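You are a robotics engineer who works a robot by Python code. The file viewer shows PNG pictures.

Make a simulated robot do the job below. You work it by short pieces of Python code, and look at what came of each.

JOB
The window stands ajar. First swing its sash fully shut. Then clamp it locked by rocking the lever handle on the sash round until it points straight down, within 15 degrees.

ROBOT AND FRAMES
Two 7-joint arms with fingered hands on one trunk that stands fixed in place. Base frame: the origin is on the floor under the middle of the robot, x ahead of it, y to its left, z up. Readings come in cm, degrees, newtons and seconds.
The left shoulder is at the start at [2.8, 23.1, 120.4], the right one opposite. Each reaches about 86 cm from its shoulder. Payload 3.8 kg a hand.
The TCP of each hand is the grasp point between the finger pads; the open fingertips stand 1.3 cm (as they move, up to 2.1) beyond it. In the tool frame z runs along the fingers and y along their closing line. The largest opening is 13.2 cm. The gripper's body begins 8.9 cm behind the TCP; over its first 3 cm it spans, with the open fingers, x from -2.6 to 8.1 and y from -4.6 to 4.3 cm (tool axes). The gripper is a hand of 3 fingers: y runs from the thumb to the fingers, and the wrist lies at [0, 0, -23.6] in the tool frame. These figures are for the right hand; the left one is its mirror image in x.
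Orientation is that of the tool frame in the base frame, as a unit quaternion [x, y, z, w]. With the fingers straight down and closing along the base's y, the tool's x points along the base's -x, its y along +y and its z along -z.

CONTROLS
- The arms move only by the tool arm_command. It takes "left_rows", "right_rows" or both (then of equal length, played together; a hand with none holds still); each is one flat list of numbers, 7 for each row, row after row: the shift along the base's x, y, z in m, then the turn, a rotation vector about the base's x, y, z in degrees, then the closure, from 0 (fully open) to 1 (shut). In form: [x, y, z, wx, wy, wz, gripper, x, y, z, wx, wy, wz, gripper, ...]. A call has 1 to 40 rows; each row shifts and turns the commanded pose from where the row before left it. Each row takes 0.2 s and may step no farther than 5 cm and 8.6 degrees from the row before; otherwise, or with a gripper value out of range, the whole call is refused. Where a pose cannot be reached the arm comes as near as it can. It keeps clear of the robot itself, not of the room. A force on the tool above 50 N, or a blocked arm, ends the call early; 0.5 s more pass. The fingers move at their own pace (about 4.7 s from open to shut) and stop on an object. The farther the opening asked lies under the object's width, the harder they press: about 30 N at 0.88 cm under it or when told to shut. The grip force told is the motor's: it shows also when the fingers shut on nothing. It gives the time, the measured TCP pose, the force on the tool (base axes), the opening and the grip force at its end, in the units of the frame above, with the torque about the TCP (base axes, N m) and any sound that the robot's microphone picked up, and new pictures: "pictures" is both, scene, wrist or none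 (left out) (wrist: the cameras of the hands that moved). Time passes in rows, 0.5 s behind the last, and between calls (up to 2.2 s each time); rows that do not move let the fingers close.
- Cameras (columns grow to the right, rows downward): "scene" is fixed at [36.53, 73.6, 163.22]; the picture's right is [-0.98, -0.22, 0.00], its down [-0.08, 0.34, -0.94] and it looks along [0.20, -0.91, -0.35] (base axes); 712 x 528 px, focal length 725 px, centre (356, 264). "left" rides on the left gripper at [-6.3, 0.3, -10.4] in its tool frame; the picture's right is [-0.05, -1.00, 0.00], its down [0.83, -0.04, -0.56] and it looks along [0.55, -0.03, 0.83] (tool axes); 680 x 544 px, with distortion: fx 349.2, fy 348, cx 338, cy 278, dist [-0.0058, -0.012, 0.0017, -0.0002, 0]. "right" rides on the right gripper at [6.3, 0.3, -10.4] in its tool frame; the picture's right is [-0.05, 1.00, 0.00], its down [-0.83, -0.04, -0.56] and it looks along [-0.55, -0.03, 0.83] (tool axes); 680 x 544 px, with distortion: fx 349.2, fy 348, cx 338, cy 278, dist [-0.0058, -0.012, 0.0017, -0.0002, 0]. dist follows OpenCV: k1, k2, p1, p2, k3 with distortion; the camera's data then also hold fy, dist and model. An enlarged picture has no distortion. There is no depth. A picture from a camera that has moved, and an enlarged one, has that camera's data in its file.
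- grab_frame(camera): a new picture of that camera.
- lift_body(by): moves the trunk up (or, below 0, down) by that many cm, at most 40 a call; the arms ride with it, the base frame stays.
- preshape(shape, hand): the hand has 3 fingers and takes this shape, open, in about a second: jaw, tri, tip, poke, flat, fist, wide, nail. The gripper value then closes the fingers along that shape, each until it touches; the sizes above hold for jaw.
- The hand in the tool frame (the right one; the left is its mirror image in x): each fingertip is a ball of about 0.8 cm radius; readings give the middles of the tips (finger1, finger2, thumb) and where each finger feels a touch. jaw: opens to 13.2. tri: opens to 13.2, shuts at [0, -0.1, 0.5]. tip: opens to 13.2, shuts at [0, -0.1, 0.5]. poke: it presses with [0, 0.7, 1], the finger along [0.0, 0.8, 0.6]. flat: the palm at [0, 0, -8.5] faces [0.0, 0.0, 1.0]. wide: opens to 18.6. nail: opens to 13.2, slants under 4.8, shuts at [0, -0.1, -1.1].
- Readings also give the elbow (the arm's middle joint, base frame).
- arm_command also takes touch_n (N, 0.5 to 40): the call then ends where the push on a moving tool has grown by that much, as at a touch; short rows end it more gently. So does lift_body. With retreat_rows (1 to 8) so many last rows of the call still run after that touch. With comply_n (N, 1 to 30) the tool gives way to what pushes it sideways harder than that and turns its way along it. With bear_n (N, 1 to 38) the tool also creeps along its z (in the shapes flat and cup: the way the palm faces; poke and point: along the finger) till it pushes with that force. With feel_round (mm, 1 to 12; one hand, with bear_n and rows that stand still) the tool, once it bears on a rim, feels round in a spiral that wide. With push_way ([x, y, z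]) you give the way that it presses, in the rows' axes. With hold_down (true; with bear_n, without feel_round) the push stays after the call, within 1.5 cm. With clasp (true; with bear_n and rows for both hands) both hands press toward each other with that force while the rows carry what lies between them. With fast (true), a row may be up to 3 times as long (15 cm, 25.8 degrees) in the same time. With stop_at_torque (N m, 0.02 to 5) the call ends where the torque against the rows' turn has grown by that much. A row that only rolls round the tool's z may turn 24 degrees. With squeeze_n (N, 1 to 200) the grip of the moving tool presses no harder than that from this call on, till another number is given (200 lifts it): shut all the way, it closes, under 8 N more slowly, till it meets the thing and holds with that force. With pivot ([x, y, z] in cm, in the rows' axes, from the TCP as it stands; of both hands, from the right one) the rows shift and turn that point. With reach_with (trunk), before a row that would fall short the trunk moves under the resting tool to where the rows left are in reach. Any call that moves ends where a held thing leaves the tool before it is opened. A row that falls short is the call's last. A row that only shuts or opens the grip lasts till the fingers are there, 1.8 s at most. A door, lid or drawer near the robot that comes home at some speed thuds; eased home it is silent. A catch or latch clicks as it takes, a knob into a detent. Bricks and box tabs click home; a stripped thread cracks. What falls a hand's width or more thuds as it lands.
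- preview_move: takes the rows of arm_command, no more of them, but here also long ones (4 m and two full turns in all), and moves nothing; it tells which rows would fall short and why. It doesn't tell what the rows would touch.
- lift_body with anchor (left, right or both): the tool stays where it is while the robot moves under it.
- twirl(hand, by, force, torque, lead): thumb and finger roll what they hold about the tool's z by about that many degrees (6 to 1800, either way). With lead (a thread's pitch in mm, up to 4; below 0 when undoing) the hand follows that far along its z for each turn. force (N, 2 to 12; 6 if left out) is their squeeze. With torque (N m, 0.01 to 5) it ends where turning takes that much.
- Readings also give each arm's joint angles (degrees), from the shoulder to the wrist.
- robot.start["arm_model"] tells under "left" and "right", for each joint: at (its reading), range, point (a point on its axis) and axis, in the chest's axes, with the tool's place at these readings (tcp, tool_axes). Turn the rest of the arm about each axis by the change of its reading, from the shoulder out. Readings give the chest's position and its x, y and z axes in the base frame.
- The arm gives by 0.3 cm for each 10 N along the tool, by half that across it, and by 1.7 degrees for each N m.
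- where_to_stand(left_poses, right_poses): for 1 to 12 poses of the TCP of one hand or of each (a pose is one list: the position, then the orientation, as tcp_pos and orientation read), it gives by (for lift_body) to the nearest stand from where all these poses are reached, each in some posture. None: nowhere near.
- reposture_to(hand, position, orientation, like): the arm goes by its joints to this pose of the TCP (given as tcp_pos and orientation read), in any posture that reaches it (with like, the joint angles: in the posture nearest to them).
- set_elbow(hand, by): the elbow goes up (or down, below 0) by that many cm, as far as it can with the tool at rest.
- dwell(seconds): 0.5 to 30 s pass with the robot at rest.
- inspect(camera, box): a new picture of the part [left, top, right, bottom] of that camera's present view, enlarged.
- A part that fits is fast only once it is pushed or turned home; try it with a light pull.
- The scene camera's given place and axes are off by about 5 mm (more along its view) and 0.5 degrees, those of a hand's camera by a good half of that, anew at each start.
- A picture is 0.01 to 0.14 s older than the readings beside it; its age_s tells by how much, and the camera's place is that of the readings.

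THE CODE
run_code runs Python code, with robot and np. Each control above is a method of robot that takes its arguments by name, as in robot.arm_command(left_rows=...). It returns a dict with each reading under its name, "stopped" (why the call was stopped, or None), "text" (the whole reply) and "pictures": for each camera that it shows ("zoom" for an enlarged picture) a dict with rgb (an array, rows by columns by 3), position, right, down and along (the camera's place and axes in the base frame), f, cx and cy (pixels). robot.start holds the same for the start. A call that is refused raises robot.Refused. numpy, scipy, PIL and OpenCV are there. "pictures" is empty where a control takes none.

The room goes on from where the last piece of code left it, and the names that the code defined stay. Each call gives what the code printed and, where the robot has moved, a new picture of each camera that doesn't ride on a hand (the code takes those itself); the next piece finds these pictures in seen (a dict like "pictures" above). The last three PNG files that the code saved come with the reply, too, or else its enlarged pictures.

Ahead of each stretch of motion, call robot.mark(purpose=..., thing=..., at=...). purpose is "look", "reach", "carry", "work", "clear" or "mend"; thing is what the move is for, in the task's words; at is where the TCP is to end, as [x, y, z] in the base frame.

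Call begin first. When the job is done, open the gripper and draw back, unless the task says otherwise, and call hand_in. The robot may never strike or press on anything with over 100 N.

Request:
begin()

```text
The code runs in /workdir/runs/start0.
t: 0.0
left_tcp_pos: [27.18, 13.59, 138.43]
left_orientation: [0.0, 1.0, -0.001, 0.001]
left_force: [0.4, 0.0, 0.7]
left_wrist_torque: [0.01, 0.03, 0.02]
left_gripper_width: 13.2
left_gripper_force: 0.1
left_shape: jaw
left_fingertips: [[-1.21, 7.43, 0.44], [1.19, 7.45, 0.59], [0.0, -7.5, 0.34]]
left_joint angles: [163.8, 63.7, -94.3, 86.7, -31.7, 115.2, -24.3]
left_elbow: [15.33, 36.61, 146.99]
right_tcp_pos: [34.36, -14.09, 138.48]
right_orientation: [0.001, 1.0, 0.001, 0.0]
right_force: [-0.8, 1.0, 0.3]
right_wrist_torque: [-0.03, 0.02, -0.01]
right_gripper_width: 13.19
right_gripper_force: 0.0
right_shape: jaw
right_fingertips: [[1.2, 7.47, 0.58], [-1.2, 7.44, 0.42], [-0.01, -7.54, 0.36]]
right_joint angles: [160.8, 57.6, -101.4, 74.0, -36.8, 115.2, 143.3]
right_elbow: [17.47, -33.74, 147.12]
trunk travel left (down, up): [-46.7, 1.4]
chest position: [-0.48, -0.05, 117.21]
chest axes: [[0.9817, 0.0, -0.1903], [0.0, 1.0, 0.0], [0.1903, 0.0, 0.9817]]
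at 0 s; pictures: scene
```

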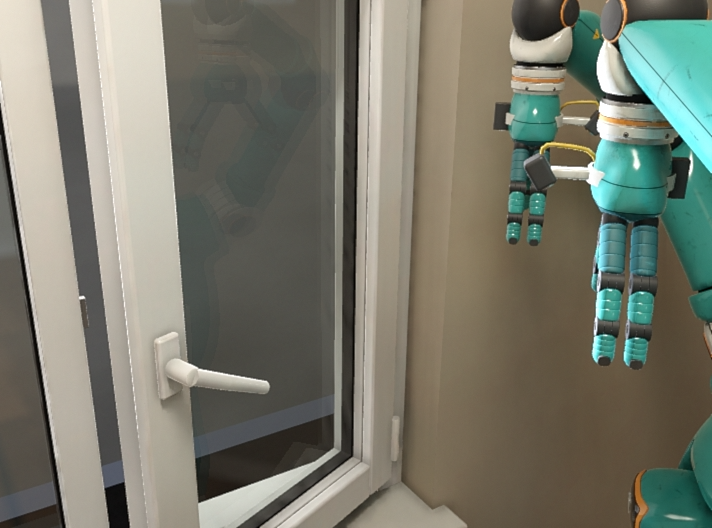

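```python
from PIL import Image
import json
print({k:v for k,v in robot.start.items() if k not in ('pictures','text')})
P0={}
for c in ['scene','left','right']:
    r=robot.grab_frame(camera=c)
    p=r['pictures'][c]; P0[c]=p
    print(c,{k:v for k,v in p.items() if k!='rgb'})
    Image.fromarray(p['rgb']).save(f'{c}0.png')
```

```text
{'stopped': None, 't': 0.0, 'left_tcp_pos': [27.18, 13.59, 138.43], 'left_orientation': [0.0, 1.0, -0.001, 0.001], 'left_force': [0.4, 0.0, 0.7], 'left_wrist_torque': [0.01, 0.03, 0.02], 'left_gripper_width': 13.2, 'left_gripper_force': 0.1, 'left_shape': 'jaw', 'left_fingertips': [[-1.21, 7.43, 0.44], [1.19, 7.45, 0.59], [0.0, -7.5, 0.34]], 'left_joint angles': [163.8, 63.7, -94.3, 86.7, -31.7, 115.2, -24.3], 'left_elbow': [15.33, 36.61, 146.99], 'right_tcp_pos': [34.36, -14.09, 138.48], 'right_orientation': [0.001, 1.0, 0.001, 0.0], 'right_force': [-0.8, 1.0, 0.3], 'right_wrist_torque': [-0.03, 0.02, -0.01], 'right_gripper_width': 13.19, 'right_gripper_force': 0.0, 'right_shape': 'jaw', 'right_fingertips': [[1.2, 7.47, 0.58], [-1.2, 7.44, 0.42], [-0.01, -7.54, 0.36]], 'right_joint angles': [160.8, 57.6, -101.4, 74.0, -36.8, 115.2, 143.3], 'right_elbow': [17.47, -33.74, 147.12], 'trunk travel left (down, up)': [-46.7, 1.4], 'chest position': [-0.48, -0.05, 117.21], 'chest axes': [[0.9817, 0.0, -0.1903], [0.0, 1.0, 0.0], [0.1903, 0.0, 0.9817]], 'arm_model': {'left': {'at': [163.78, 63.72, -94.26, 86.68, -31.68, 115.16, -24.28], 'range': [[-66.0, 170.0], [-23.0, 147.0], [-147.0, 147.0], [2.0, 144.0], [-164.0, 164.0], [-115.0, 115.0], [-172.0, 172.0]], 'point': [[2.0, 17.39, 0.0], [2.57, 23.11, 3.82], [4.43, 27.93, 12.0], [9.57, 36.64, 32.39], [12.8, 30.41, 39.47], [18.55, 13.72, 49.38], [19.6, 13.72, 43.98]], 'axis': [[0.0, -0.9553, -0.2955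], [-0.9602, -0.0825, 0.2668], [-0.1921, -0.4981, -0.8456], [0.9425, 0.1464, -0.3004], [-0.2841, 0.8244, -0.4896], [0.8945, 0.4118, 0.1743], [-0.1918, 0.001, 0.9814]], 'slides': [False, False, False, False, False, False, False], 'tcp': [23.08, 13.7, 26.18], 'tool_axes': [[-0.9814, -0.0006, -0.1918], [-0.0004, 1.0, -0.0011], [0.1918, -0.001, -0.9814]]}, 'right': {'at': [160.76, 57.62, -101.36, 73.95, -36.79, 115.16, 143.28], 'range': [[-66.0, 170.0], [-23.0, 147.0], [-147.0, 147.0], [2.0, 144.0], [-164.0, 164.0], [-115.0, 115.0], [-172.0, 172.0]], 'point': [[2.0, -17.39, 0.0], [2.67, -23.12, 3.79], [5.1, -27.06, 12.28], [11.93, -33.67, 32.96], [16.6, -28.64, 40.2], [25.7, -13.98, 50.77], [26.75, -13.97, 45.37]], 'axis': [[0.0, -0.9553, 0.2955], [0.9441, -0.0974, -0.3149], [0.2509, -0.4072, 0.8782], [-0.8835, 0.2743, 0.3796], [0.4494, 0.7247, 0.5224], [-0.7865, 0.5983, -0.1533], [0.1923, 0.0013, -0.9813]], 'slides': [False, False, False, False, False, False, False], 'tcp': [30.24, -13.94, 27.57], 'tool_axes': [[-0.9813, 0.0004, -0.1923], [0.0002, 1.0, 0.0014], [0.1923, 0.0013, -0.9813]]}}}
scene {'position': array([ 36.53,  73.6 , 163.22]), 'right': array([-0.9764, -0.2161,  0.    ]), 'down': array([-0.0763,  0.3447, -0.9356]), 'along': array([ 0.2022, -0.9135, -0.353 ]), 'f': 725.3, 'cx': 356.0, 'cy': 264.0, 'age_s': 0.049}
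left {'position': array([ 33.39,  13.99, 148.93]), 'right': array([ 0.0536, -0.9985,  0.0014]), 'down': array([-0.8319, -0.0438,  0.5533]), 'along': array([-0.5524, -0.0308, -0.833 ]), 'f': 349.2, 'cx': 338.0, 'cy': 278.0, 'fy': 348.0, 'dist': array([-0.0058, -0.012 ,  0.0017, -0.0002,  0.    ]), 'model': 'radial', 'age_s': 0.042}
right {'position': array([ 28.12, -13.54, 149.01]), 'right': array([0.052 , 0.9986, 0.0011]), 'down': array([ 0.8295, -0.0438,  0.5568]), 'along': array([ 0.5561, -0.028 , -0.8306]), 'f': 349.2, 'cx': 338.0, 'cy': 278.0, 'fy': 348.0, 'dist': array([-0.0058, -0.012 ,  0.0017, -0.0002,  0.    ]), 'model': 'radial', 'age_s': 0.014}
at 0 s; pictures: scene0.png, left0.png, right0.png
```

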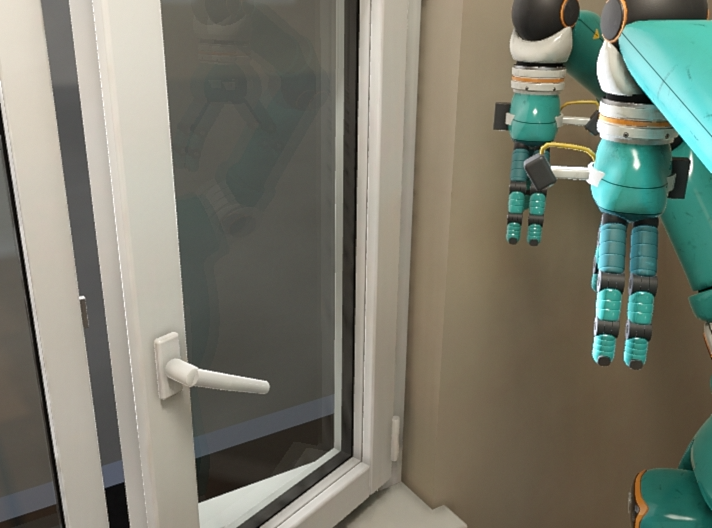

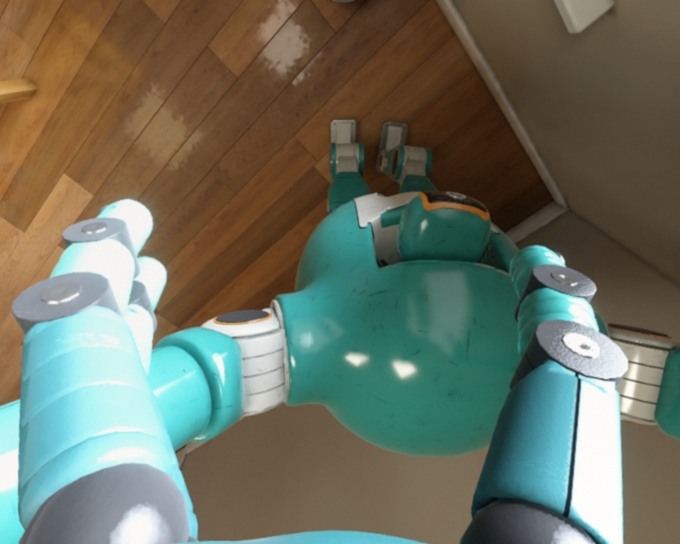

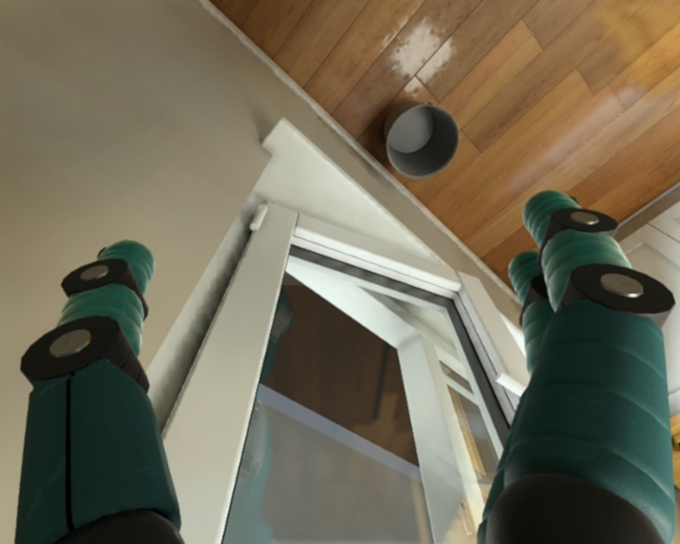

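```python
Z={}
def zoom(name,cam,box):
    r=robot.inspect(camera=cam,box=box); p=r['pictures']['zoom']; Z[name]=p
    print(name,p['rgb'].shape,{k:v for k,v in p.items() if k!='rgb'})
    Image.fromarray(p['rgb']).save(name+'.png'); return p
zoom('s_handle','scene',[130,300,290,420])
zoom('s_hinge','scene',[310,400,480,528])
zoom('r_sash','right',[220,100,540,420])
```

```text
s_handle (528, 712, 3) {'position': array([ 36.53,  73.6 , 163.22]), 'right': array([-0.9764, -0.2161,  0.    ]), 'down': array([-0.0763,  0.3447, -0.9356]), 'along': array([ 0.2022, -0.9135, -0.353 ]), 'f': 3191.5, 'cx': 998.4, 'cy': -158.4, 'age_s': 0.049}
s_hinge (528, 712, 3) {'position': array([ 36.53,  73.6 , 163.22]), 'right': array([-0.9764, -0.2161,  0.    ]), 'down': array([-0.0763,  0.3447, -0.9356]), 'along': array([ 0.2022, -0.9135, -0.353 ]), 'f': 2992.0, 'cx': 195.1, 'cy': -561.0, 'age_s': 0.049}
r_sash (545, 680, 3) {'position': array([ 28.12, -13.54, 149.01]), 'right': array([0.052 , 0.9986, 0.0011]), 'down': array([ 0.8295, -0.0438,  0.5568]), 'along': array([ 0.5561, -0.028 , -0.8306]), 'f': 588.2, 'cx': 268.0, 'cy': 304.5, 'age_s': 0.014}
at 0 s; pictures: s_handle.png, s_hinge.png, r_sash.png
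```

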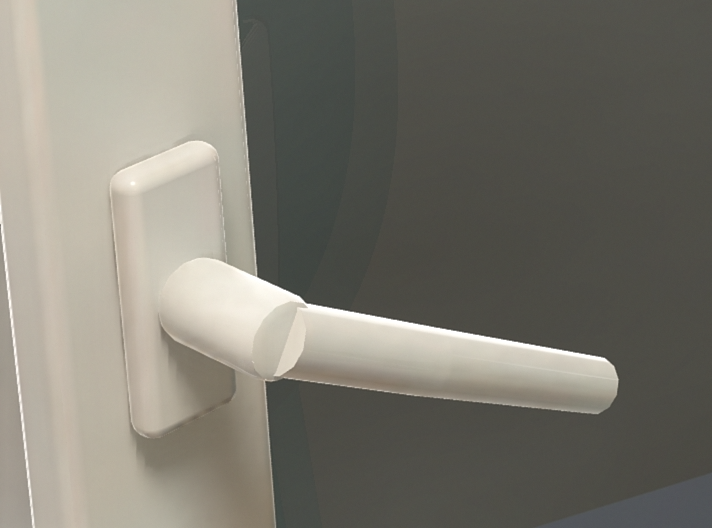

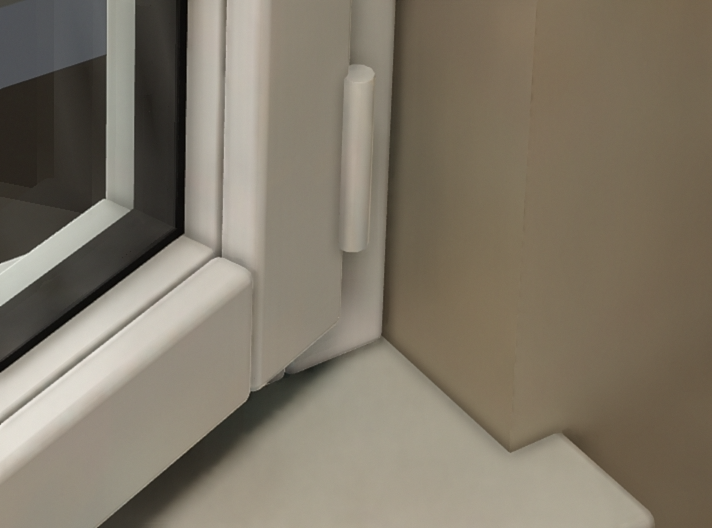

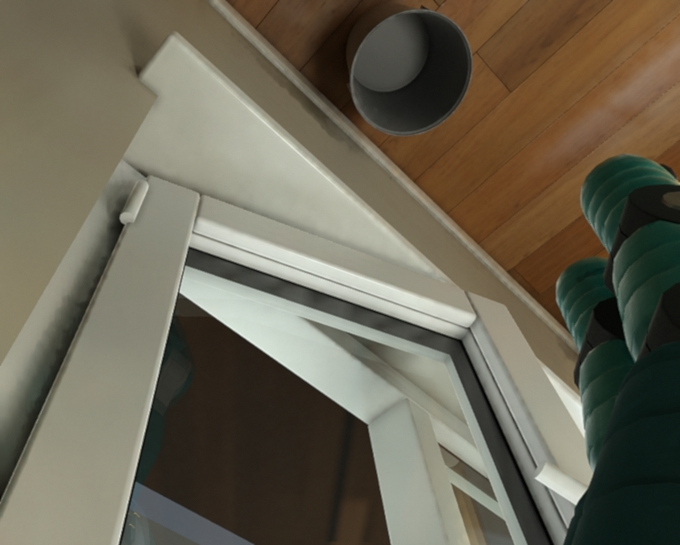

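```python
import cv2
np.set_printoptions(precision=2,suppress=True)
def ray(p,u,v):
    if 'dist' in p:
        K=np.array([[p['f'],0,p['cx']],[0,p['fy'],p['cy']],[0,0,1]])
        x,y=cv2.undistortPoints(np.array([[[u,v]]],float),K,np.array(p['dist']))[0,0]
    else:
        x=(u-p['cx'])/p['f']; y=(v-p['cy'])/p['f']
    d=np.array(p['along'])+x*np.array(p['right'])+y*np.array(p['down'])
    return np.array(p['position'],float),d/np.linalg.norm(d)
def tri(*rs):
    A=np.zeros((3,3));b=np.zeros(3)
    for o,d in rs:
        M=np.eye(3)-np.outer(d,d);A+=M;b+=M@o
    X=np.linalg.solve(A,b)
    return X,[round(float(np.linalg.norm(np.cross(X-o,d))),2) for o,d in rs]
def proj(p,X):
    d=np.array(X)-p['position']; z=d@p['along']; x=d@p['right']/z; y=d@p['down']/z
    if 'dist' in p:
        K=np.array([[p['f'],0,p['cx']],[0,p['fy'],p['cy']],[0,0,1]])
        return cv2.projectPoints(np.array([[x,y,1.]]),np.zeros(3),np.zeros(3),K,np.array(p['dist']))[0][0,0]
    return np.array([p['cx']+p['f']*x,p['cy']+p['f']*y])
def onz(r,z): o,d=r; return o+d*(z-o[2])/d[2]
def onplane(r,p0,n): o,d=r; return o+d*((np.array(p0)-o)@n)/(d@n)
for n,a,b in [('hinge top',(361,72),(126,219)),('hinge bot',(353,248),(143,183)),('sill in',(382,337),(124,158)),('sill wall',(511,451),(158,96)),('horn',(559,433),(139,77)),('joint bot',(252,392),(201,194)),('glass corner',(184,235),(189,248))]:
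    print(n,*tri(ray(Z['s_hinge'],*a),ray(Z['r_sash'],*b)))
print('tip',*tri(ray(Z['s_handle'],612,385),ray(Z['r_sash'],540,472)))
zoom('r_tip','right',[450,330,570,426])
zoom('r_bot','right',[230,160,500,376])
zoom('s_left','scene',[0,250,360,528])
```

```text
hinge top [ 52.25 -28.49  97.2 ] [0.09, 0.09]
hinge bot [ 52.21 -28.32  88.82] [0.29, 0.29]
sill in [ 51.5  -31.61  82.18] [0.16, 0.16]
sill wall [ 45.16 -26.76  81.13] [0.37, 0.37]
horn [ 43.23 -28.62  80.83] [0.52, 0.52]
joint bot [ 55.24 -22.67  85.47] [0.31, 0.31]
glass corner [ 58.51 -23.76  91.83] [0.03, 0.03]
tip [ 62.39   4.27 120.54] [0.22, 0.22]
r_tip (545, 680, 3) {'position': array([ 28.12, -13.54, 149.01]), 'right': array([0.05, 1.  , 0.  ]), 'down': array([ 0.83, -0.04,  0.56]), 'along': array([ 0.56, -0.03, -0.83]), 'f': 1952.8, 'cx': -627.1, 'cy': -290.5, 'age_s': 0.014}
r_bot (545, 680, 3) {'position': array([ 28.12, -13.54, 149.01]), 'right': array([0.05, 1.  , 0.  ]), 'down': array([ 0.83, -0.04,  0.56]), 'along': array([ 0.56, -0.03, -0.83]), 'f': 875.3, 'cx': 271.6, 'cy': 298.6, 'age_s': 0.014}
s_left (528, 712, 3) {'position': array([ 36.53,  73.6 , 163.22]), 'right': array([-0.98, -0.22,  0.  ]), 'down': array([-0.08,  0.34, -0.94]), 'along': array([ 0.2 , -0.91, -0.35]), 'f': 1377.6, 'cx': 676.1, 'cy': 26.6, 'age_s': 0.049}
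at 0 s; pictures: r_tip.png, r_bot.png, s_left.png
```

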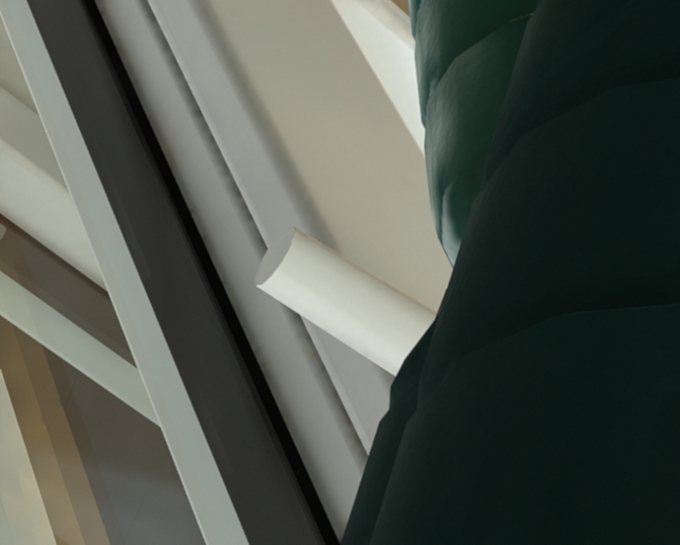

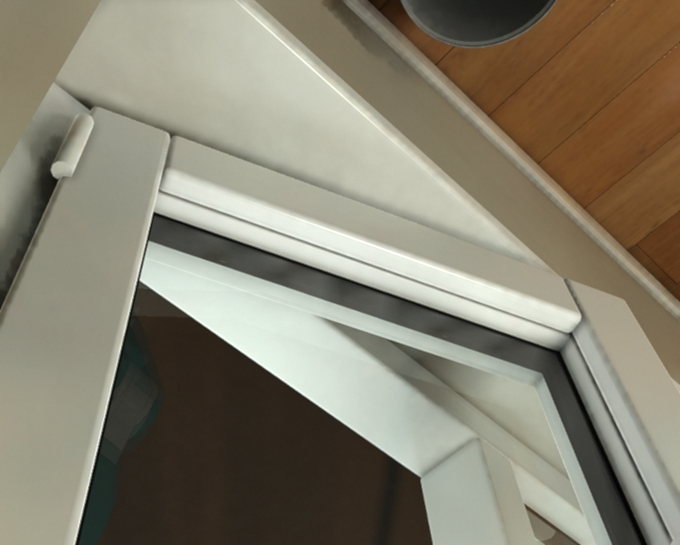

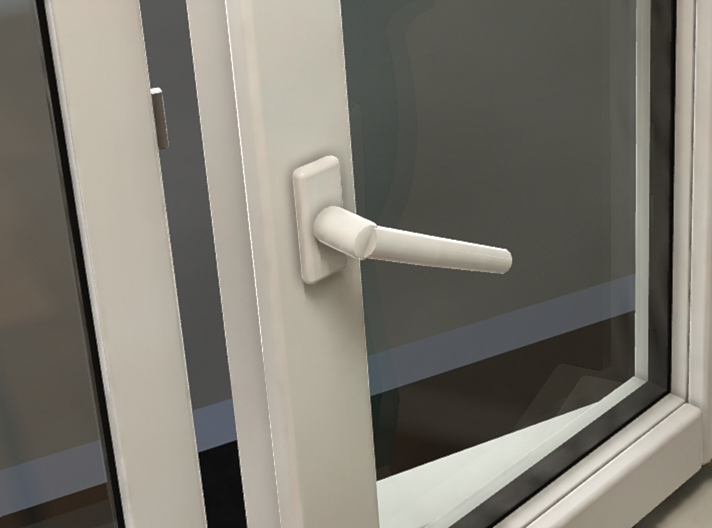

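```python
rb=Z['r_bot']
def dirang(a,b): d=b-a; return np.degrees(np.arctan2(d[1],d[0]))
for nm,pts,z in [('sash bottom',[(95,107),(173,137),(567,280),(622,297)],85.4),('rail top',[(161,190),(573,333)],91.5),('sill edge',[(243,3),(545,260)],81.5),('frame outer',[(142,283),(420,475)],86),('skirt',[(362,0),(680,296)],0)]:
    X=[onz(ray(rb,*q),z) for q in pts]
    print(nm,X,dirang(X[0],X[-1]))
X=[onz(ray(Z['r_sash'],*q),81.5) for q in [(177,33),(445,272)]];print(X,dirang(*X))
X=[onz(ray(P0['right'],*q),0) for q in [(210,0),(500,278)]];print(X,dirang(*X))
print('tip',*tri(ray(Z['s_handle'],606,385),ray(Z['r_tip'],277,257)))
A=onz(ray(rb,95,107),85.4);B=onz(ray(rb,622,297),85.4)
u=(B-A)/np.linalg.norm(B-A); n=np.array([-u[1],u[0],0]); print(u,n,np.linalg.norm(B-A))
sh=Z['s_handle']
H=np.array([52.23,-28.4,0])
def loc(X): return np.array([(X-H)@u,(X-A)@n,X[2]])
print('hinge off',loc(H))
for nm,q,off in [('plate TL',(112,175),0),('plate BL',(135,432),0),('plate TR',(217,145),1.),('plate BR',(236,400),1.),('hub base',(194,302),1.2),('stile edge',(240,50),0),('stile edge',(273,500),0),('stile left',(35,50),0)]:
    X=onplane(ray(sh,*q),A+off*n,n);print(nm,X,loc(X))
print('tip',loc(np.array([62.39,4.27,120.54])))
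for z in [120,120.5,121,121.5,122]:
    X=onz(ray(sh,279,340),z);print('hub end',X,loc(X))
```

```text
sash bottom [array([ 52.43, -28.22,  85.4 ]), array([ 55.18, -22.56,  85.4 ]), array([70.12,  9.87, 85.4 ]), array([72.16, 14.92, 85.4 ])] 65.42274105216858
rail top [array([ 56.66, -23.05,  91.5 ]), array([71.28,  8.81, 91.5 ])] 65.35766475286125
sill edge [array([ 46.3 , -16.58,  81.5 ]), array([70.43,  9.03, 81.5 ])] 46.699989754699125
frame outer [array([ 68.11, -26.66,  86.  ]), array([92.35, -1.92, 86.  ])] 45.59829937690373
skirt [array([68.79, -0.39,  0.  ]), array([131.65,  64.94,   0.  ])] 46.099965898464255
[array([ 38.37, -23.61,  81.5 ]), array([69.35,  8.02, 81.5 ])] 45.58817446074636
[array([ 12.21, -55.79,   0.  ]), array([132.21,  64.75,   0.  ])] 45.12902899804083
tip [ 62.45   4.33 120.44] [0.08, 0.08]
[0.42 0.91 0.  ] [-0.91  0.42  0.  ] 47.43606352925143
hinge off [0.  0.1 0. ]
plate TL [ 71.17  12.76 129.67] [ 45.31   0.   129.67]
plate BL [ 71.23  12.89 122.86] [ 45.45  -0.   122.86]
plate TR [ 69.3   11.09 129.85] [ 43.01   1.   129.85]
plate BR [ 69.37  11.23 123.02] [ 43.17   1.   123.02]
hub base [ 69.64  12.31 126.27] [ 44.27   1.2  126.27]
stile edge [ 69.5    9.11 131.41] [ 41.29  -0.   131.41]
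stile edge [ 69.61   9.35 118.99] [ 41.56  -0.   118.99]
stile left [ 71.87  14.29 133.48] [ 46.99  -0.   133.48]
tip [ 33.94   4.45 120.54]
hub end [ 72.07   3.38 120.  ] [ 37.15  -4.72 120.  ]
hub end [ 71.66   4.19 120.5 ] [ 37.71  -4.01 120.5 ]
hub end [ 71.24   5.   121.  ] [ 38.28  -3.3  121.  ]
hub end [ 70.83   5.81 121.5 ] [ 38.85  -2.58 121.5 ]
hub end [ 70.42   6.63 122.  ] [ 39.42  -1.87 122.  ]
at 0 s; pictures: none, as the robot has not moved
```

```python
from scipy.spatial.transform import Rotation as Rot, Slerp
for off in [4.5,5,5.5,6]:
    X=onplane(ray(sh,279,340),A+off*n,n);print('hub end',X,loc(X))
ez=np.array([0,0,1.])
def un(a):
    a=np.radians(a); return np.array([np.cos(a),np.sin(a),0]),np.array([-np.sin(a),np.cos(a),0])
G=dict(H=H.copy(),R=44.27,z=126.27,off=4.45)
def pose(a,phi,r=8,back=0):
    uu,nn=un(a); ph=np.radians(phi)
    d=-np.cos(ph)*uu-np.sin(ph)*ez
    p=G['H']+G['R']*uu+G['z']*ez+(G['off']+back)*nn+r*d
    z=-nn;x=d;y=np.cross(z,x)
    return p,Rot.from_matrix(np.c_[x,y,z])
L=lambda pr: [float(v) for v in list(pr[0])+list(pr[1].as_quat())]
ps=[pose(65.4,29,back=10),pose(65.4,29),pose(45.5,29),pose(45.5,60),pose(45.5,90),pose(45,95)]
for p in ps: print(np.array(L(p)), robot.where_to_stand(left_poses=[L(p)])['text'])
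print(robot.where_to_stand(left_poses=[L(p) for p in ps])['text'])
zoom('s_keeper','scene',[40,260,200,380])
zoom('s_top','scene',[0,0,360,270])
zoom('r_keeper','right',[380,320,560,544])
```

```text
hub end [ 66.74  13.9  126.48] [ 44.5    4.5  126.48]
hub end [ 66.45  14.47 126.83] [ 44.9    5.   126.83]
hub end [ 66.16  15.04 127.18] [ 45.3    5.5  127.18]
hub end [ 65.87  15.61 127.53] [ 45.7    6.   127.53]
[ 54.61  11.51 122.39  -0.22   0.67  -0.48   0.52] by: 0.0
[ 63.7    7.34 122.39  -0.22   0.67  -0.48   0.52] by: 0.0
[ 75.18   1.3  122.39  -0.1    0.7   -0.56   0.43] by: -10.0
[ 77.28   3.44 119.34   0.09   0.7   -0.43   0.56] by: -10.0
[ 80.09   6.29 118.27   0.27   0.65  -0.27   0.65] by: -10.0
[ 80.88   6.54 118.3    0.3    0.64  -0.24   0.66] by: -10.0
by: -10.0
s_keeper (528, 712, 3) {'position': array([ 36.53,  73.6 , 163.22]), 'right': array([-0.98, -0.22,  0.  ]), 'down': array([-0.08,  0.34, -0.94]), 'along': array([ 0.2 , -0.91, -0.35]), 'f': 3191.5, 'cx': 1394.4, 'cy': 17.6, 'age_s': 0.049}
s_top (528, 712, 3) {'position': array([ 36.53,  73.6 , 163.22]), 'right': array([-0.98, -0.22,  0.  ]), 'down': array([-0.08,  0.34, -0.94]), 'along': array([ 0.2 , -0.91, -0.35]), 'f': 1418.4, 'cx': 696.2, 'cy': 516.3, 'age_s': 0.049}
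r_keeper (545, 680, 3) {'position': array([ 28.12, -13.54, 149.01]), 'right': array([0.05, 1.  , 0.  ]), 'down': array([ 0.83, -0.04,  0.56]), 'along': array([ 0.56, -0.03, -0.83]), 'f': 833.0, 'cx': 20.6, 'cy': -100.5, 'age_s': 0.014}
at 0 s; pictures: scene, s_keeper.png, s_top.png, r_keeper.png
```

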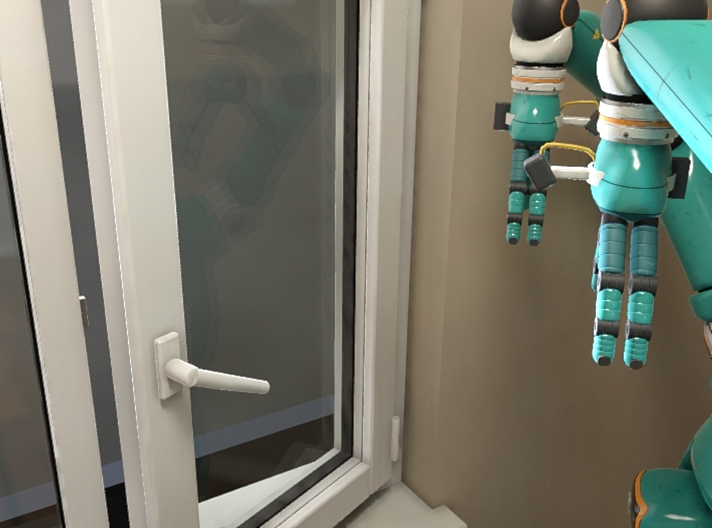

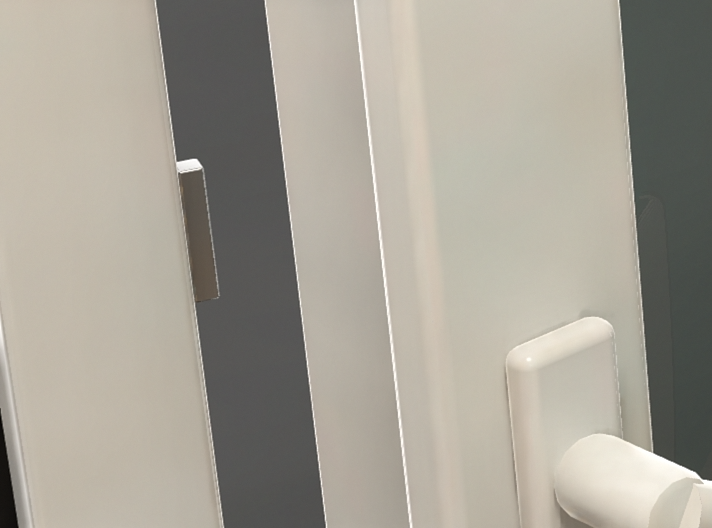

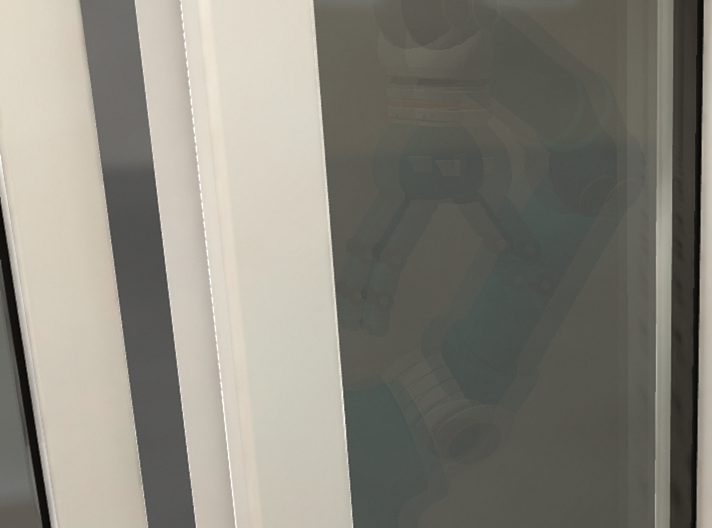

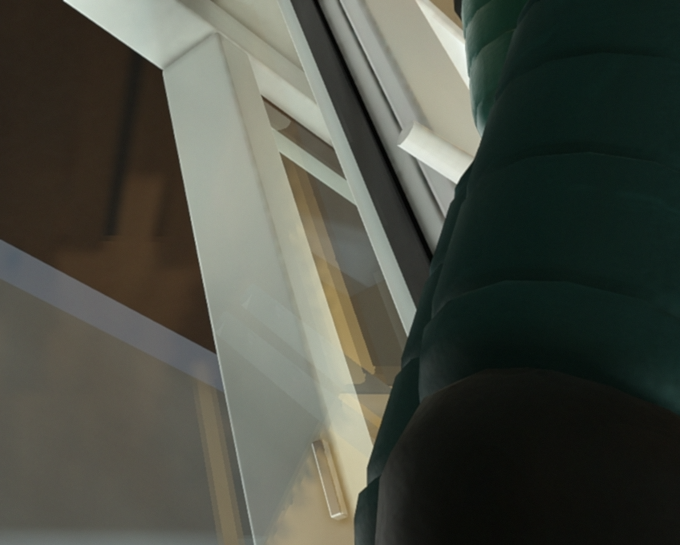

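```python
def cur(r,h='left'): return np.array(r[h+'_tcp_pos'],float),Rot.from_quat(r[h+'_orientation'])
def rows_from(p0,seq,g):
    out=[];p,R=p0
    for i,(q,S) in enumerate(seq):
        gg=g[i] if hasattr(g,'__len__') else g
        out+=list((q-p)/100)+list(np.degrees((S*R.inv()).as_rotvec()))+[gg]; p,R=q,S
    return [float(v) for v in out]
c0=cur(robot.start)
ps=[pose(65.4,29,back=10),pose(65.4,29),pose(55,29),pose(45.5,29),pose(45.5,60),pose(45.5,90),pose(44.5,95)]
r=robot.preview_move(left_rows=rows_from(c0,ps,0.5));print(r['text'])
print('keeper',*tri(ray(Z['s_keeper'],202,167),ray(Z['r_keeper'],338,517)))
print('keeper',*tri(ray(Z['s_keeper'],218,297),ray(Z['r_keeper'],319,441)))
```

```text
every row is in reach
left fingertips at the last pose, as now bent (base frame): [[86.7, 11.2, 120.2], [86.9, 11.3, 117.8], [76.1, 0.9, 117.7]]
keeper [ 85.94   2.04 128.59] [0.14, 0.14]
keeper [ 85.95   2.12 124.62] [0.08, 0.08]
at 0 s; pictures: scene
```

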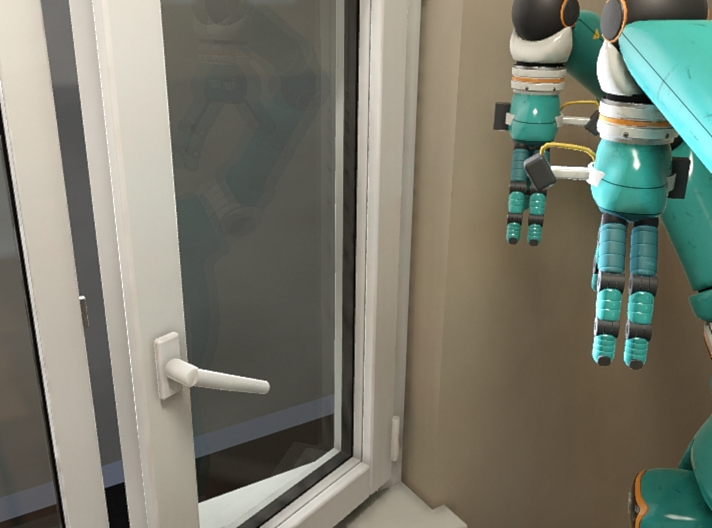

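```python
def pose(a,phi,r=8,back=0,lean=0):
    uu,nn=un(a); ph=np.radians(phi)
    d=-np.cos(ph)*uu-np.sin(ph)*ez
    z=-nn;x=d;y=np.cross(z,x)
    R=Rot.from_matrix(np.c_[x,y,z])*Rot.from_rotvec([-np.radians(lean),0,0])
    p=G['H']+G['R']*uu+G['z']*ez+G['off']*nn+r*d-back*R.as_matrix()[:,2]
    return p,R
for lean in [0,10,20]:
    e=pose(45.5,90,lean=lean); print('lean',lean,'z',e[1].as_matrix()[:,2],'wrist',e[0]-23.6*e[1].as_matrix()[:,2],robot.where_to_stand(left_poses=[L(e),L(pose(45.5,29,lean=lean))])['text'])
    ps=[pose(65.4,29,back=10,lean=lean),pose(65.4,29,lean=lean),pose(55,29,lean=lean),pose(45.5,29,lean=lean),pose(45.5,60,lean=lean),e]+[(e[0]+np.array([k,0,0]),e[1]) for k in (1,2,3,4,6,8)]
    print(robot.preview_move(left_rows=rows_from(c0,ps,0.5))['text'])
```

```text
lean 0 z [ 0.71 -0.7   0.  ] wrist [ 63.25  22.84 118.27] by: -10.0
left hand would fall short: row 10, 11, 12 (row 10: the arm is stretched; short by 1.0 cm and 0.0 degrees; no clear posture reaches the last pose from here; with reach_with the robot looks for a place from which the rows are in reach)
left fingertips at the last pose, as now bent (base frame): [[93.6, 11.3, 119.5], [93.6, 11.3, 117.1], [83.1, 0.8, 118.3]]
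lean 10 z [ 0.82 -0.57  0.  ] wrist [ 60.64  19.66 118.27] by: -10.0
left hand would fall short: row 11, 12 (row 11: the arm is stretched; short by 0.5 cm and 0.0 degrees; the last pose is in reach with the trunk moved by -5.0 cm; with reach_with the robot looks for a place from which the rows are in reach)
left fingertips at the last pose, as now bent (base frame): [[92.7, 12.2, 119.5], [92.7, 12.2, 117.1], [84.2, 0.0, 118.3]]
lean 20 z [ 0.91 -0.41 -0.  ] wrist [ 58.61  16.08 118.27] by: -10.0
left hand would fall short: row 12 (row 12: the arm is stretched; short by 0.8 cm and 0.0 degrees; the last pose is in reach with the trunk moved by -5.0 cm; with reach_with the robot looks for a place from which the rows are in reach)
left fingertips at the last pose, as now bent (base frame): [[91.6, 12.9, 119.5], [91.6, 12.9, 117.1], [85.3, -0.6, 118.3]]
at 0 s; pictures: scene
```

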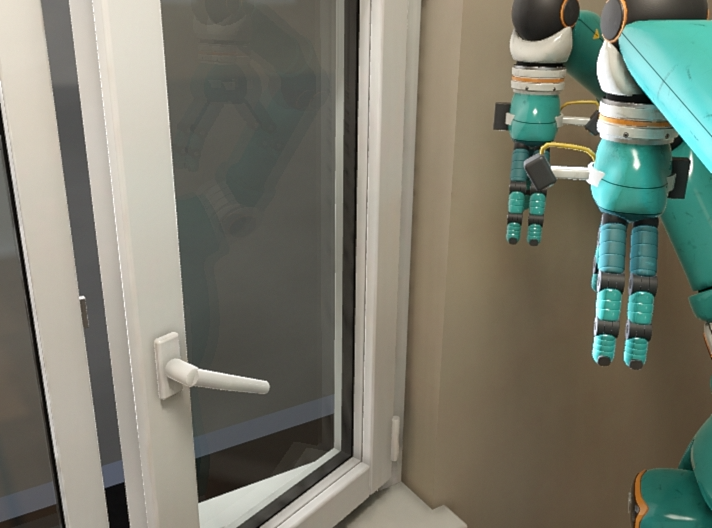

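```python
LEAN=8
def interp(a,b,N,ease=True):
    sl=Slerp([0,1],Rot.concatenate([a[1],b[1]])); out=[]
    for i in range(1,N+1):
        t=i/N; s=t*t*(3-2*t) if ease else t
        out.append((a[0]+(b[0]-a[0])*s,sl(s)))
    return out
pre=pose(65.4,29.5,back=8,lean=LEAN)
print(np.degrees((pre[1]*c0[1].inv()).magnitude()),pre[0])
seq=interp(c0,pre,20)
rows=rows_from(c0,seq,np.linspace(0.03,0.52,20))
pv=robot.preview_move(left_rows=rows);print(pv['text'])
if 'every row is in reach' in pv['text']:
    robot.mark(purpose='reach',thing='lever handle',at=[float(v) for v in pose(65.4,29.5)[0]])
    r=robot.arm_command(left_rows=rows,pictures='wrist');print(r['text'])
    P1=r['pictures']['left'];Image.fromarray(P1['rgb']).save('l1.png')
```

```text
90.28604009242972 [ 56.28  10.17 123.3 ]
every row is in reach
left fingertips at the last pose, as now bent (base frame): [[57.7, 14.8, 117.5], [56.8, 12.9, 116.4], [56.1, 6.4, 129.8]]
t: 4.5
left_tcp_pos: [56.29, 10.31, 123.28]
left_orientation: [-0.256, 0.704, -0.429, 0.504]
left_force: [-0.8, 0.2, 0.6]
left_wrist_torque: [-0.01, 0.02, 0.01]
left_gripper_width: 6.33
left_gripper_force: 0.0
left_shape: jaw
left_fingertips: [[-1.18, 3.99, 0.48], [1.21, 4.04, 0.44], [0.01, -4.09, 0.45]]
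left_joint angles: [116.2, 76.7, -90.4, 130.1, -160.7, 53.2, 69.4]
left_elbow: [23.64, 45.93, 131.29]
right_tcp_pos: [34.38, -14.1, 138.48]
right_orientation: [0.001, 1.0, 0.001, 0.0]
right_force: [0.1, -0.4, 0.1]
right_wrist_torque: [0.02, -0.01, -0.02]
right_gripper_width: 13.19
right_gripper_force: 0.1
right_shape: jaw
right_fingertips: [[1.2, 7.47, 0.58], [-1.2, 7.44, 0.42], [-0.01, -7.54, 0.36]]
right_joint angles: [161.1, 57.6, -101.3, 73.9, -36.8, 115.3, 143.4]
right_elbow: [18.03, -33.59, 147.18]
left joints allow a turn about the tool's z of: [250.0, -190.0]
trunk travel left (down, up): [-46.7, 1.4]
chest position: [-0.39, -0.05, 117.13]
chest axes: [[0.9809, 0.0, -0.1945], [0.0, 1.0, 0.0], [0.1945, 0.0, 0.9809]]
at 4 s; pictures: scene, l1.png
```

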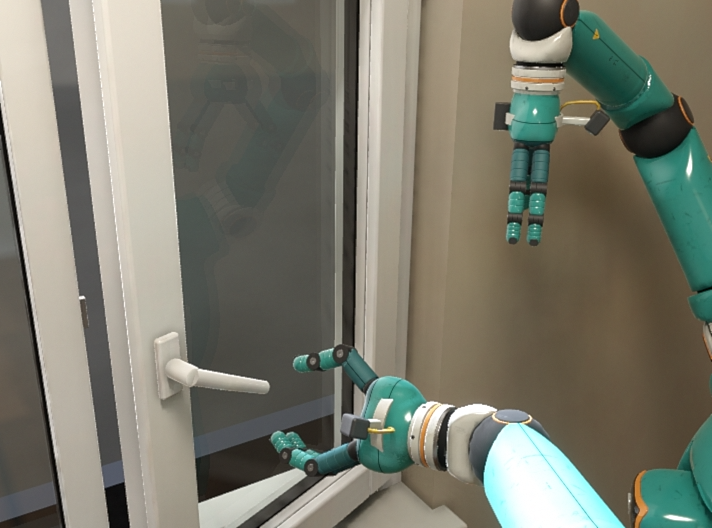

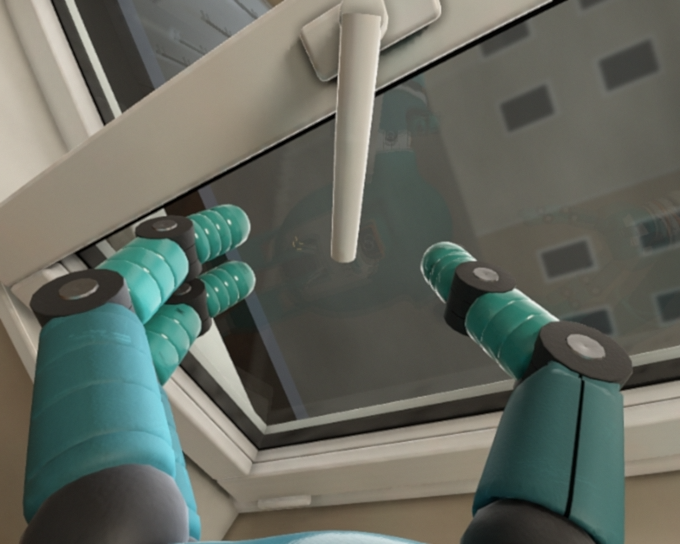

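```python
r1=r
p=zoom('l_lever','left',[200,0,520,280])
for rr in [0,4,8,11.9]:
    X=pose(65.4,29.5,r=rr)[0];print(rr,proj(p,X),proj(sh,X))
zoom('l_hub','left',[280,0,450,130])
zoom('l_hinge','left',[180,400,360,544])
```

```text
l_lever (545, 680, 3) {'position': array([ 48.76,  19.11, 127.55]), 'right': array([-0.05, -0.46,  0.89]), 'down': array([-0.82, -0.49, -0.3 ]), 'along': array([ 0.57, -0.74, -0.35]), 'f': 663.4, 'cx': 296.6, 'cy': 541.4, 'age_s': 0.034}
0 [314.65  16.7 ] [288.31 344.22]
4 [303.94 216.26] [405.48 358.44]
8 [295.71 369.58] [513.06 371.49]
11.9 [289.33 488.33] [609.79 383.22]
l_hub (545, 680, 3) {'position': array([ 48.76,  19.11, 127.55]), 'right': array([-0.05, -0.46,  0.89]), 'down': array([-0.82, -0.49, -0.3 ]), 'along': array([ 0.57, -0.74, -0.35]), 'f': 1377.4, 'cx': 231.5, 'cy': 1125.7, 'age_s': 0.034}
l_hinge (545, 680, 3) {'position': array([ 48.76,  19.11, 127.55]), 'right': array([-0.05, -0.46,  0.89]), 'down': array([-0.82, -0.49, -0.3 ]), 'along': array([ 0.57, -0.74, -0.35]), 'f': 1297.6, 'cx': 595.1, 'cy': -454.5, 'age_s': 0.034}
at 4 s; pictures: l_lever.png, l_hub.png, l_hinge.png
```

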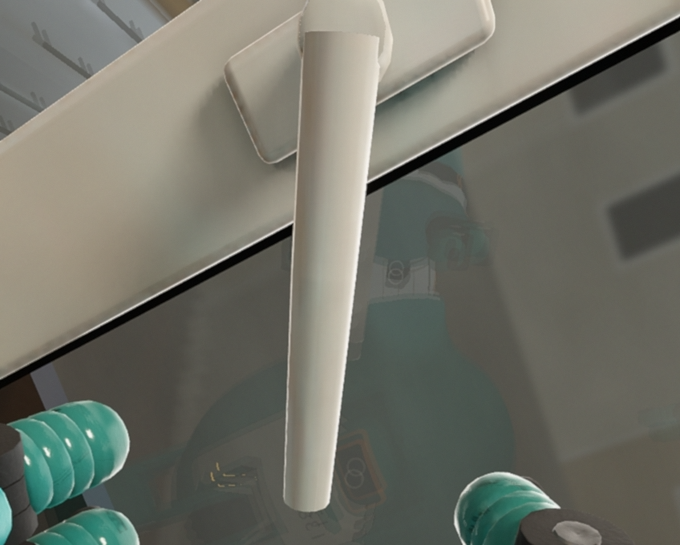

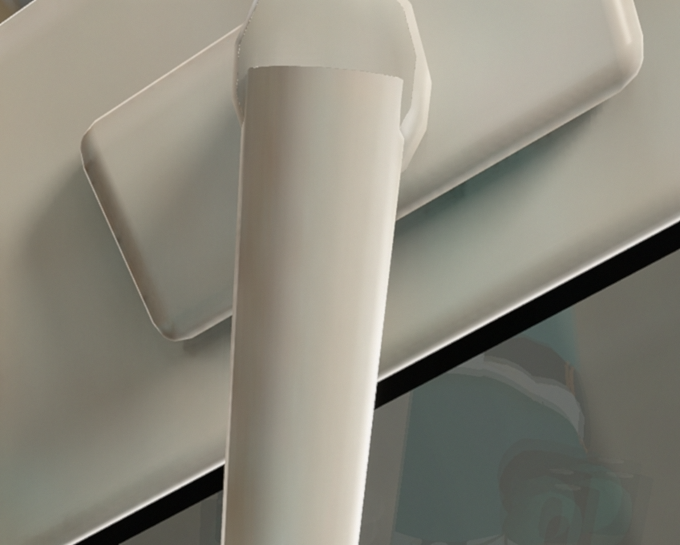

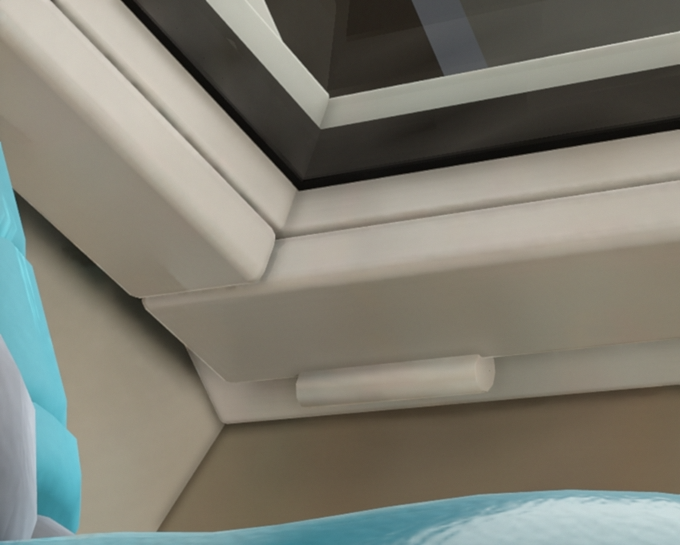

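```python
ll,lh,lg=Z['l_lever'],Z['l_hub'],Z['l_hinge']
X,e=tri(ray(sh,280,340),ray(lh,325,73));print('hub end',X,e,loc(X))
X,e=tri(ray(sh,603,385),ray(Z['r_tip'],277,257),ray(ll,306,503));print('tip3',X,e,loc(X))
X,e=tri(ray(Z['r_tip'],277,257),ray(ll,306,503));print('tip rl',X,e,loc(X))
X,e=tri(ray(sh,603,385),ray(ll,306,503));print('tip sl',X,e,loc(X))
X,e=tri(ray(sh,213,147),ray(lh,632,72));print('plate TR',X,e,loc(X))
X,e=tri(ray(sh,234,398),ray(lh,168,335));print('plate BR',X,e,loc(X))
X,e=tri(ray(sh,143,435),ray(lh,87,140));print('plate BL',X,e,loc(X))
X,e=tri(ray(Z['s_hinge'],361,72),ray(rb,60,170),ray(lg,486,372));print('hinge top',X,e,loc(X))
X,e=tri(ray(rb,60,170),ray(lg,486,372));print('hinge top rl',X,e,loc(X))
c1=cur(r1)
sf=zoom('s_f','scene',[240,330,400,480])
for t in r1['left_fingertips']:
    X=c1[0]+c1[1].apply(t);print(X,proj(sf,X),proj(P1,X))
def draw(p,pts,name,rad=0.8):
    im=p['rgb'].copy()
    for X in pts:
        q=proj(p,X);d=(X-p['position'])@p['along']
        cv2.circle(im,tuple(int(round(v)) for v in q),int(round(rad*p['f']/d)),(255,0,0),1)
    Image.fromarray(im).save(name)
T=[c1[0]+c1[1].apply(t) for t in r1['left_fingertips']]
draw(sf,T,'s_f.png');draw(P1,T,'l_f.png')
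```

```text
hub end [ 66.93  13.2  126.4 ] [0.3, 0.3] [ 43.95   4.04 126.4 ]
tip3 [ 62.21   4.11 120.6 ] [0.42, 0.13, 0.46] [ 33.71   4.55 120.6 ]
tip rl [ 61.83   3.98 120.91] [0.12, 0.12] [ 33.44   4.85 120.91]
tip sl [ 62.73   3.17 120.07] [0.38, 0.38] [ 33.08   3.69 120.07]
plate TR [ 69.55  10.48 129.76] [0.29, 0.29] [ 42.56   0.52 129.76]
plate BR [ 69.72  10.44 122.92] [0.31, 0.31] [ 42.6    0.35 122.92]
plate BL [ 71.08  12.65 122.97] [0.27, 0.27] [ 45.17   0.04 122.97]
hinge top [ 51.72 -28.15  98.13] [0.75, 0.1, 0.68] [ 0.02  0.67 98.13]
hinge top rl [ 51.29 -27.99  98.86] [0.0, 0.0] [-0.02  1.13 98.86]
s_f (528, 712, 3) {'position': array([ 36.53,  73.6 , 163.22]), 'right': array([-0.98, -0.22,  0.  ]), 'down': array([-0.08,  0.34, -0.94]), 'along': array([ 0.2 , -0.91, -0.35]), 'f': 2553.2, 'cx': 482.7, 'cy': -232.3, 'age_s': 0.075}
[ 57.45  13.08 120.36] [231.43 371.18] [219.55 220.07]
[ 56.55  11.22 119.15] [280.32 374.55] [226.51 278.26]
[ 56.41   8.1  126.75] [307.79 101.39] [445.35 260.4 ]
at 4 s; pictures: s_f.png, l_f.png
```

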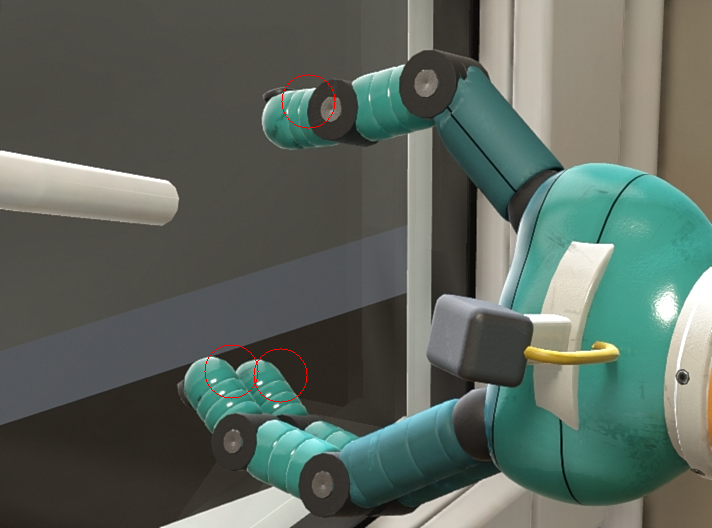

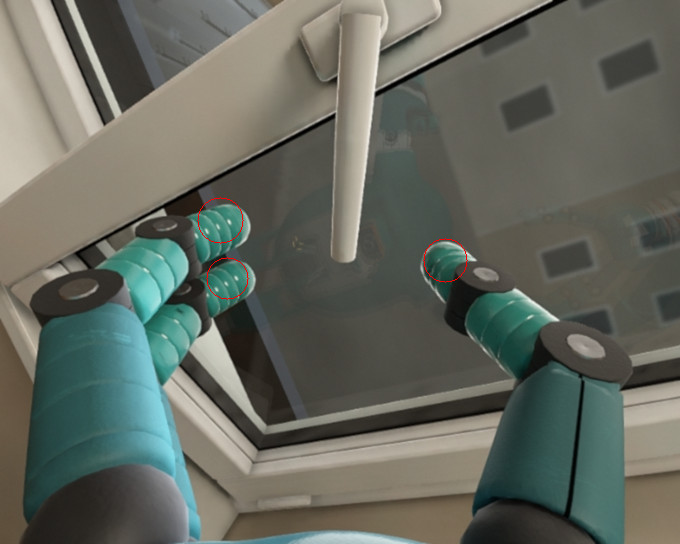

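```python
from scipy.optimize import least_squares
sg=Z['s_hinge'];rs=Z['r_sash']
obs={'hub':[('s',sh,280,340),('l',lh,325,73)],
'tip':[('s',sh,603,385),('r',Z['r_tip'],277,257),('l',ll,306,503)],
'pTR':[('s',sh,213,147),('l',lh,632,72)],
'pBR':[('s',sh,234,398),('l',lh,168,335)],
'pBL':[('s',sh,143,435),('l',lh,87,140)],
'htop':[('s',sg,361,72),('r',rb,60,170),('l',lg,486,372)],
'hbot':[('s',sg,353,246),('r',rb,85,120),('l',lg,302,389)],
'sillin':[('s',sg,382,337),('r',rb,55,81),('l',lg,224,424)],
'gc':[('s',sg,184,235),('r',rb,153,212),('l',lg,299,190)],
'k1':[('s',Z['s_keeper'],202,167),('r',Z['r_keeper'],338,517)],
'k2':[('s',Z['s_keeper'],218,297),('r',Z['r_keeper'],319,441)]}
known=[('s',sf,T[0],210,383),('s',sf,T[1],258,386),('s',sf,T[2],289,122),('s',sf,T[2],289,122),('l',P1,T[0],226,226),('l',P1,T[1],233,282),('l',P1,T[2],443,264),('l',P1,T[2],443,264)]
names=list(obs)
def adj(p,c):
    R=Rot.from_rotvec(np.radians(c[3:]));q=dict(p);q['position']=p['position']+c[:3]
    for k in('right','down','along'):q[k]=R.apply(p[k])
    return q
ci={'s':0,'l':1,'r':2}
def res(x):
    C=x[:18].reshape(3,6);Xs=x[18:].reshape(-1,3);o=[]
    for k,s in zip(range(3),(1,.55,.55)): o+=list(C[k,:3]/(0.4*s))+list(C[k,3:]/(0.4*s))
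    for nm,X in zip(names,Xs):
        for c,p,a,b in obs[nm]:
            d=np.linalg.norm(X-p['position']); o+=list((proj(adj(p,C[ci[c]]),X)-[a,b])/p['f']*d/0.1)
    for c,p,X,a,b in known:
        d=np.linalg.norm(X-p['position']); o+=list((proj(adj(p,C[ci[c]]),X)-[a,b])/p['f']*d/0.15)
    return np.array(o)
x0=np.r_[np.zeros(18),np.concatenate([tri(*[ray(p,a,b) for c,p,a,b in obs[nm]])[0] for nm in names])]
s=least_squares(res,x0);CC=s.x[:18].reshape(3,6);print(CC,s.cost)
PT=dict(zip(names,s.x[18:].reshape(-1,3)))
for k,X in PT.items():print(k,X,loc(X))
rb2=adj(rb,CC[2])
zb=PT['hbot'][2]-3.4
for nm,pts,z in [('sash bottom',[(95,107),(622,297)],zb),('rail top',[(161,190),(573,333)],PT['gc'][2]),('sill edge',[(243,3),(545,260)],PT['sillin'][2]),('frame outer',[(142,283),(420,475)],86),('skirt',[(362,0),(680,296)],0)]:
    X=[onz(ray(rb2,*q),z) for q in pts]
    print(nm,X,dirang(X[0],X[-1]))
d=PT['tip']-PT['hub'];print(np.linalg.norm(d),np.degrees(np.arcsin(-d[2]/np.linalg.norm(d))))
```

```text
[[-0.09  0.1   0.1  -0.44  0.39 -0.17]
 [-0.06  0.26  0.09  0.15 -0.12  0.07]
 [-0.04 -0.01 -0.03 -0.04  0.06  0.  ]] 6.827440989839513
hub [ 66.24  13.52 126.78] [ 43.95   4.8  126.78]
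tip [ 61.91   4.03 120.82] [ 33.52   4.79 120.82]
pTR [ 68.97  10.76 130.05] [ 42.57   1.17 130.05]
pBR [ 68.87  10.91 123.44] [ 42.67   1.32 123.44]
pBL [ 70.21  13.05 123.46] [ 45.17   0.99 123.46]
htop [ 51.36 -28.13  98.53] [-0.12  1.01 98.53]
hbot [ 51.38 -27.99  90.4 ] [ 0.02  1.04 90.4 ]
sillin [ 50.62 -31.35  83.76] [-3.35  0.34 83.76]
gc [ 57.51 -23.63  93.04] [ 6.53 -2.71 93.04]
k1 [ 85.29   1.83 128.84] [ 41.24 -17.39 128.84]
k2 [ 85.26   1.9  124.88] [ 41.29 -17.34 124.88]
sash bottom [array([ 51.7 , -27.89,  87.  ]), array([70.88, 14.11, 87.  ])] 65.45177206163088
rail top [array([ 55.78, -22.83,  93.04]), array([69.96,  8.13, 93.04])] 65.391015204266
sill edge [array([ 45.57, -16.53,  83.76]), array([68.86,  8.2 , 83.76])] 46.7188482889413
frame outer [array([ 67.98, -26.7 ,  86.  ]), array([92.14, -1.98, 86.  ])] 45.64150655755317
skirt [array([68.58, -0.5 ,  0.  ]), array([131.33,  64.75,   0.  ])] 46.112918628327606
12.013193490549103 29.755389629307448
at 4 s; pictures: none, as the robot has not moved
```

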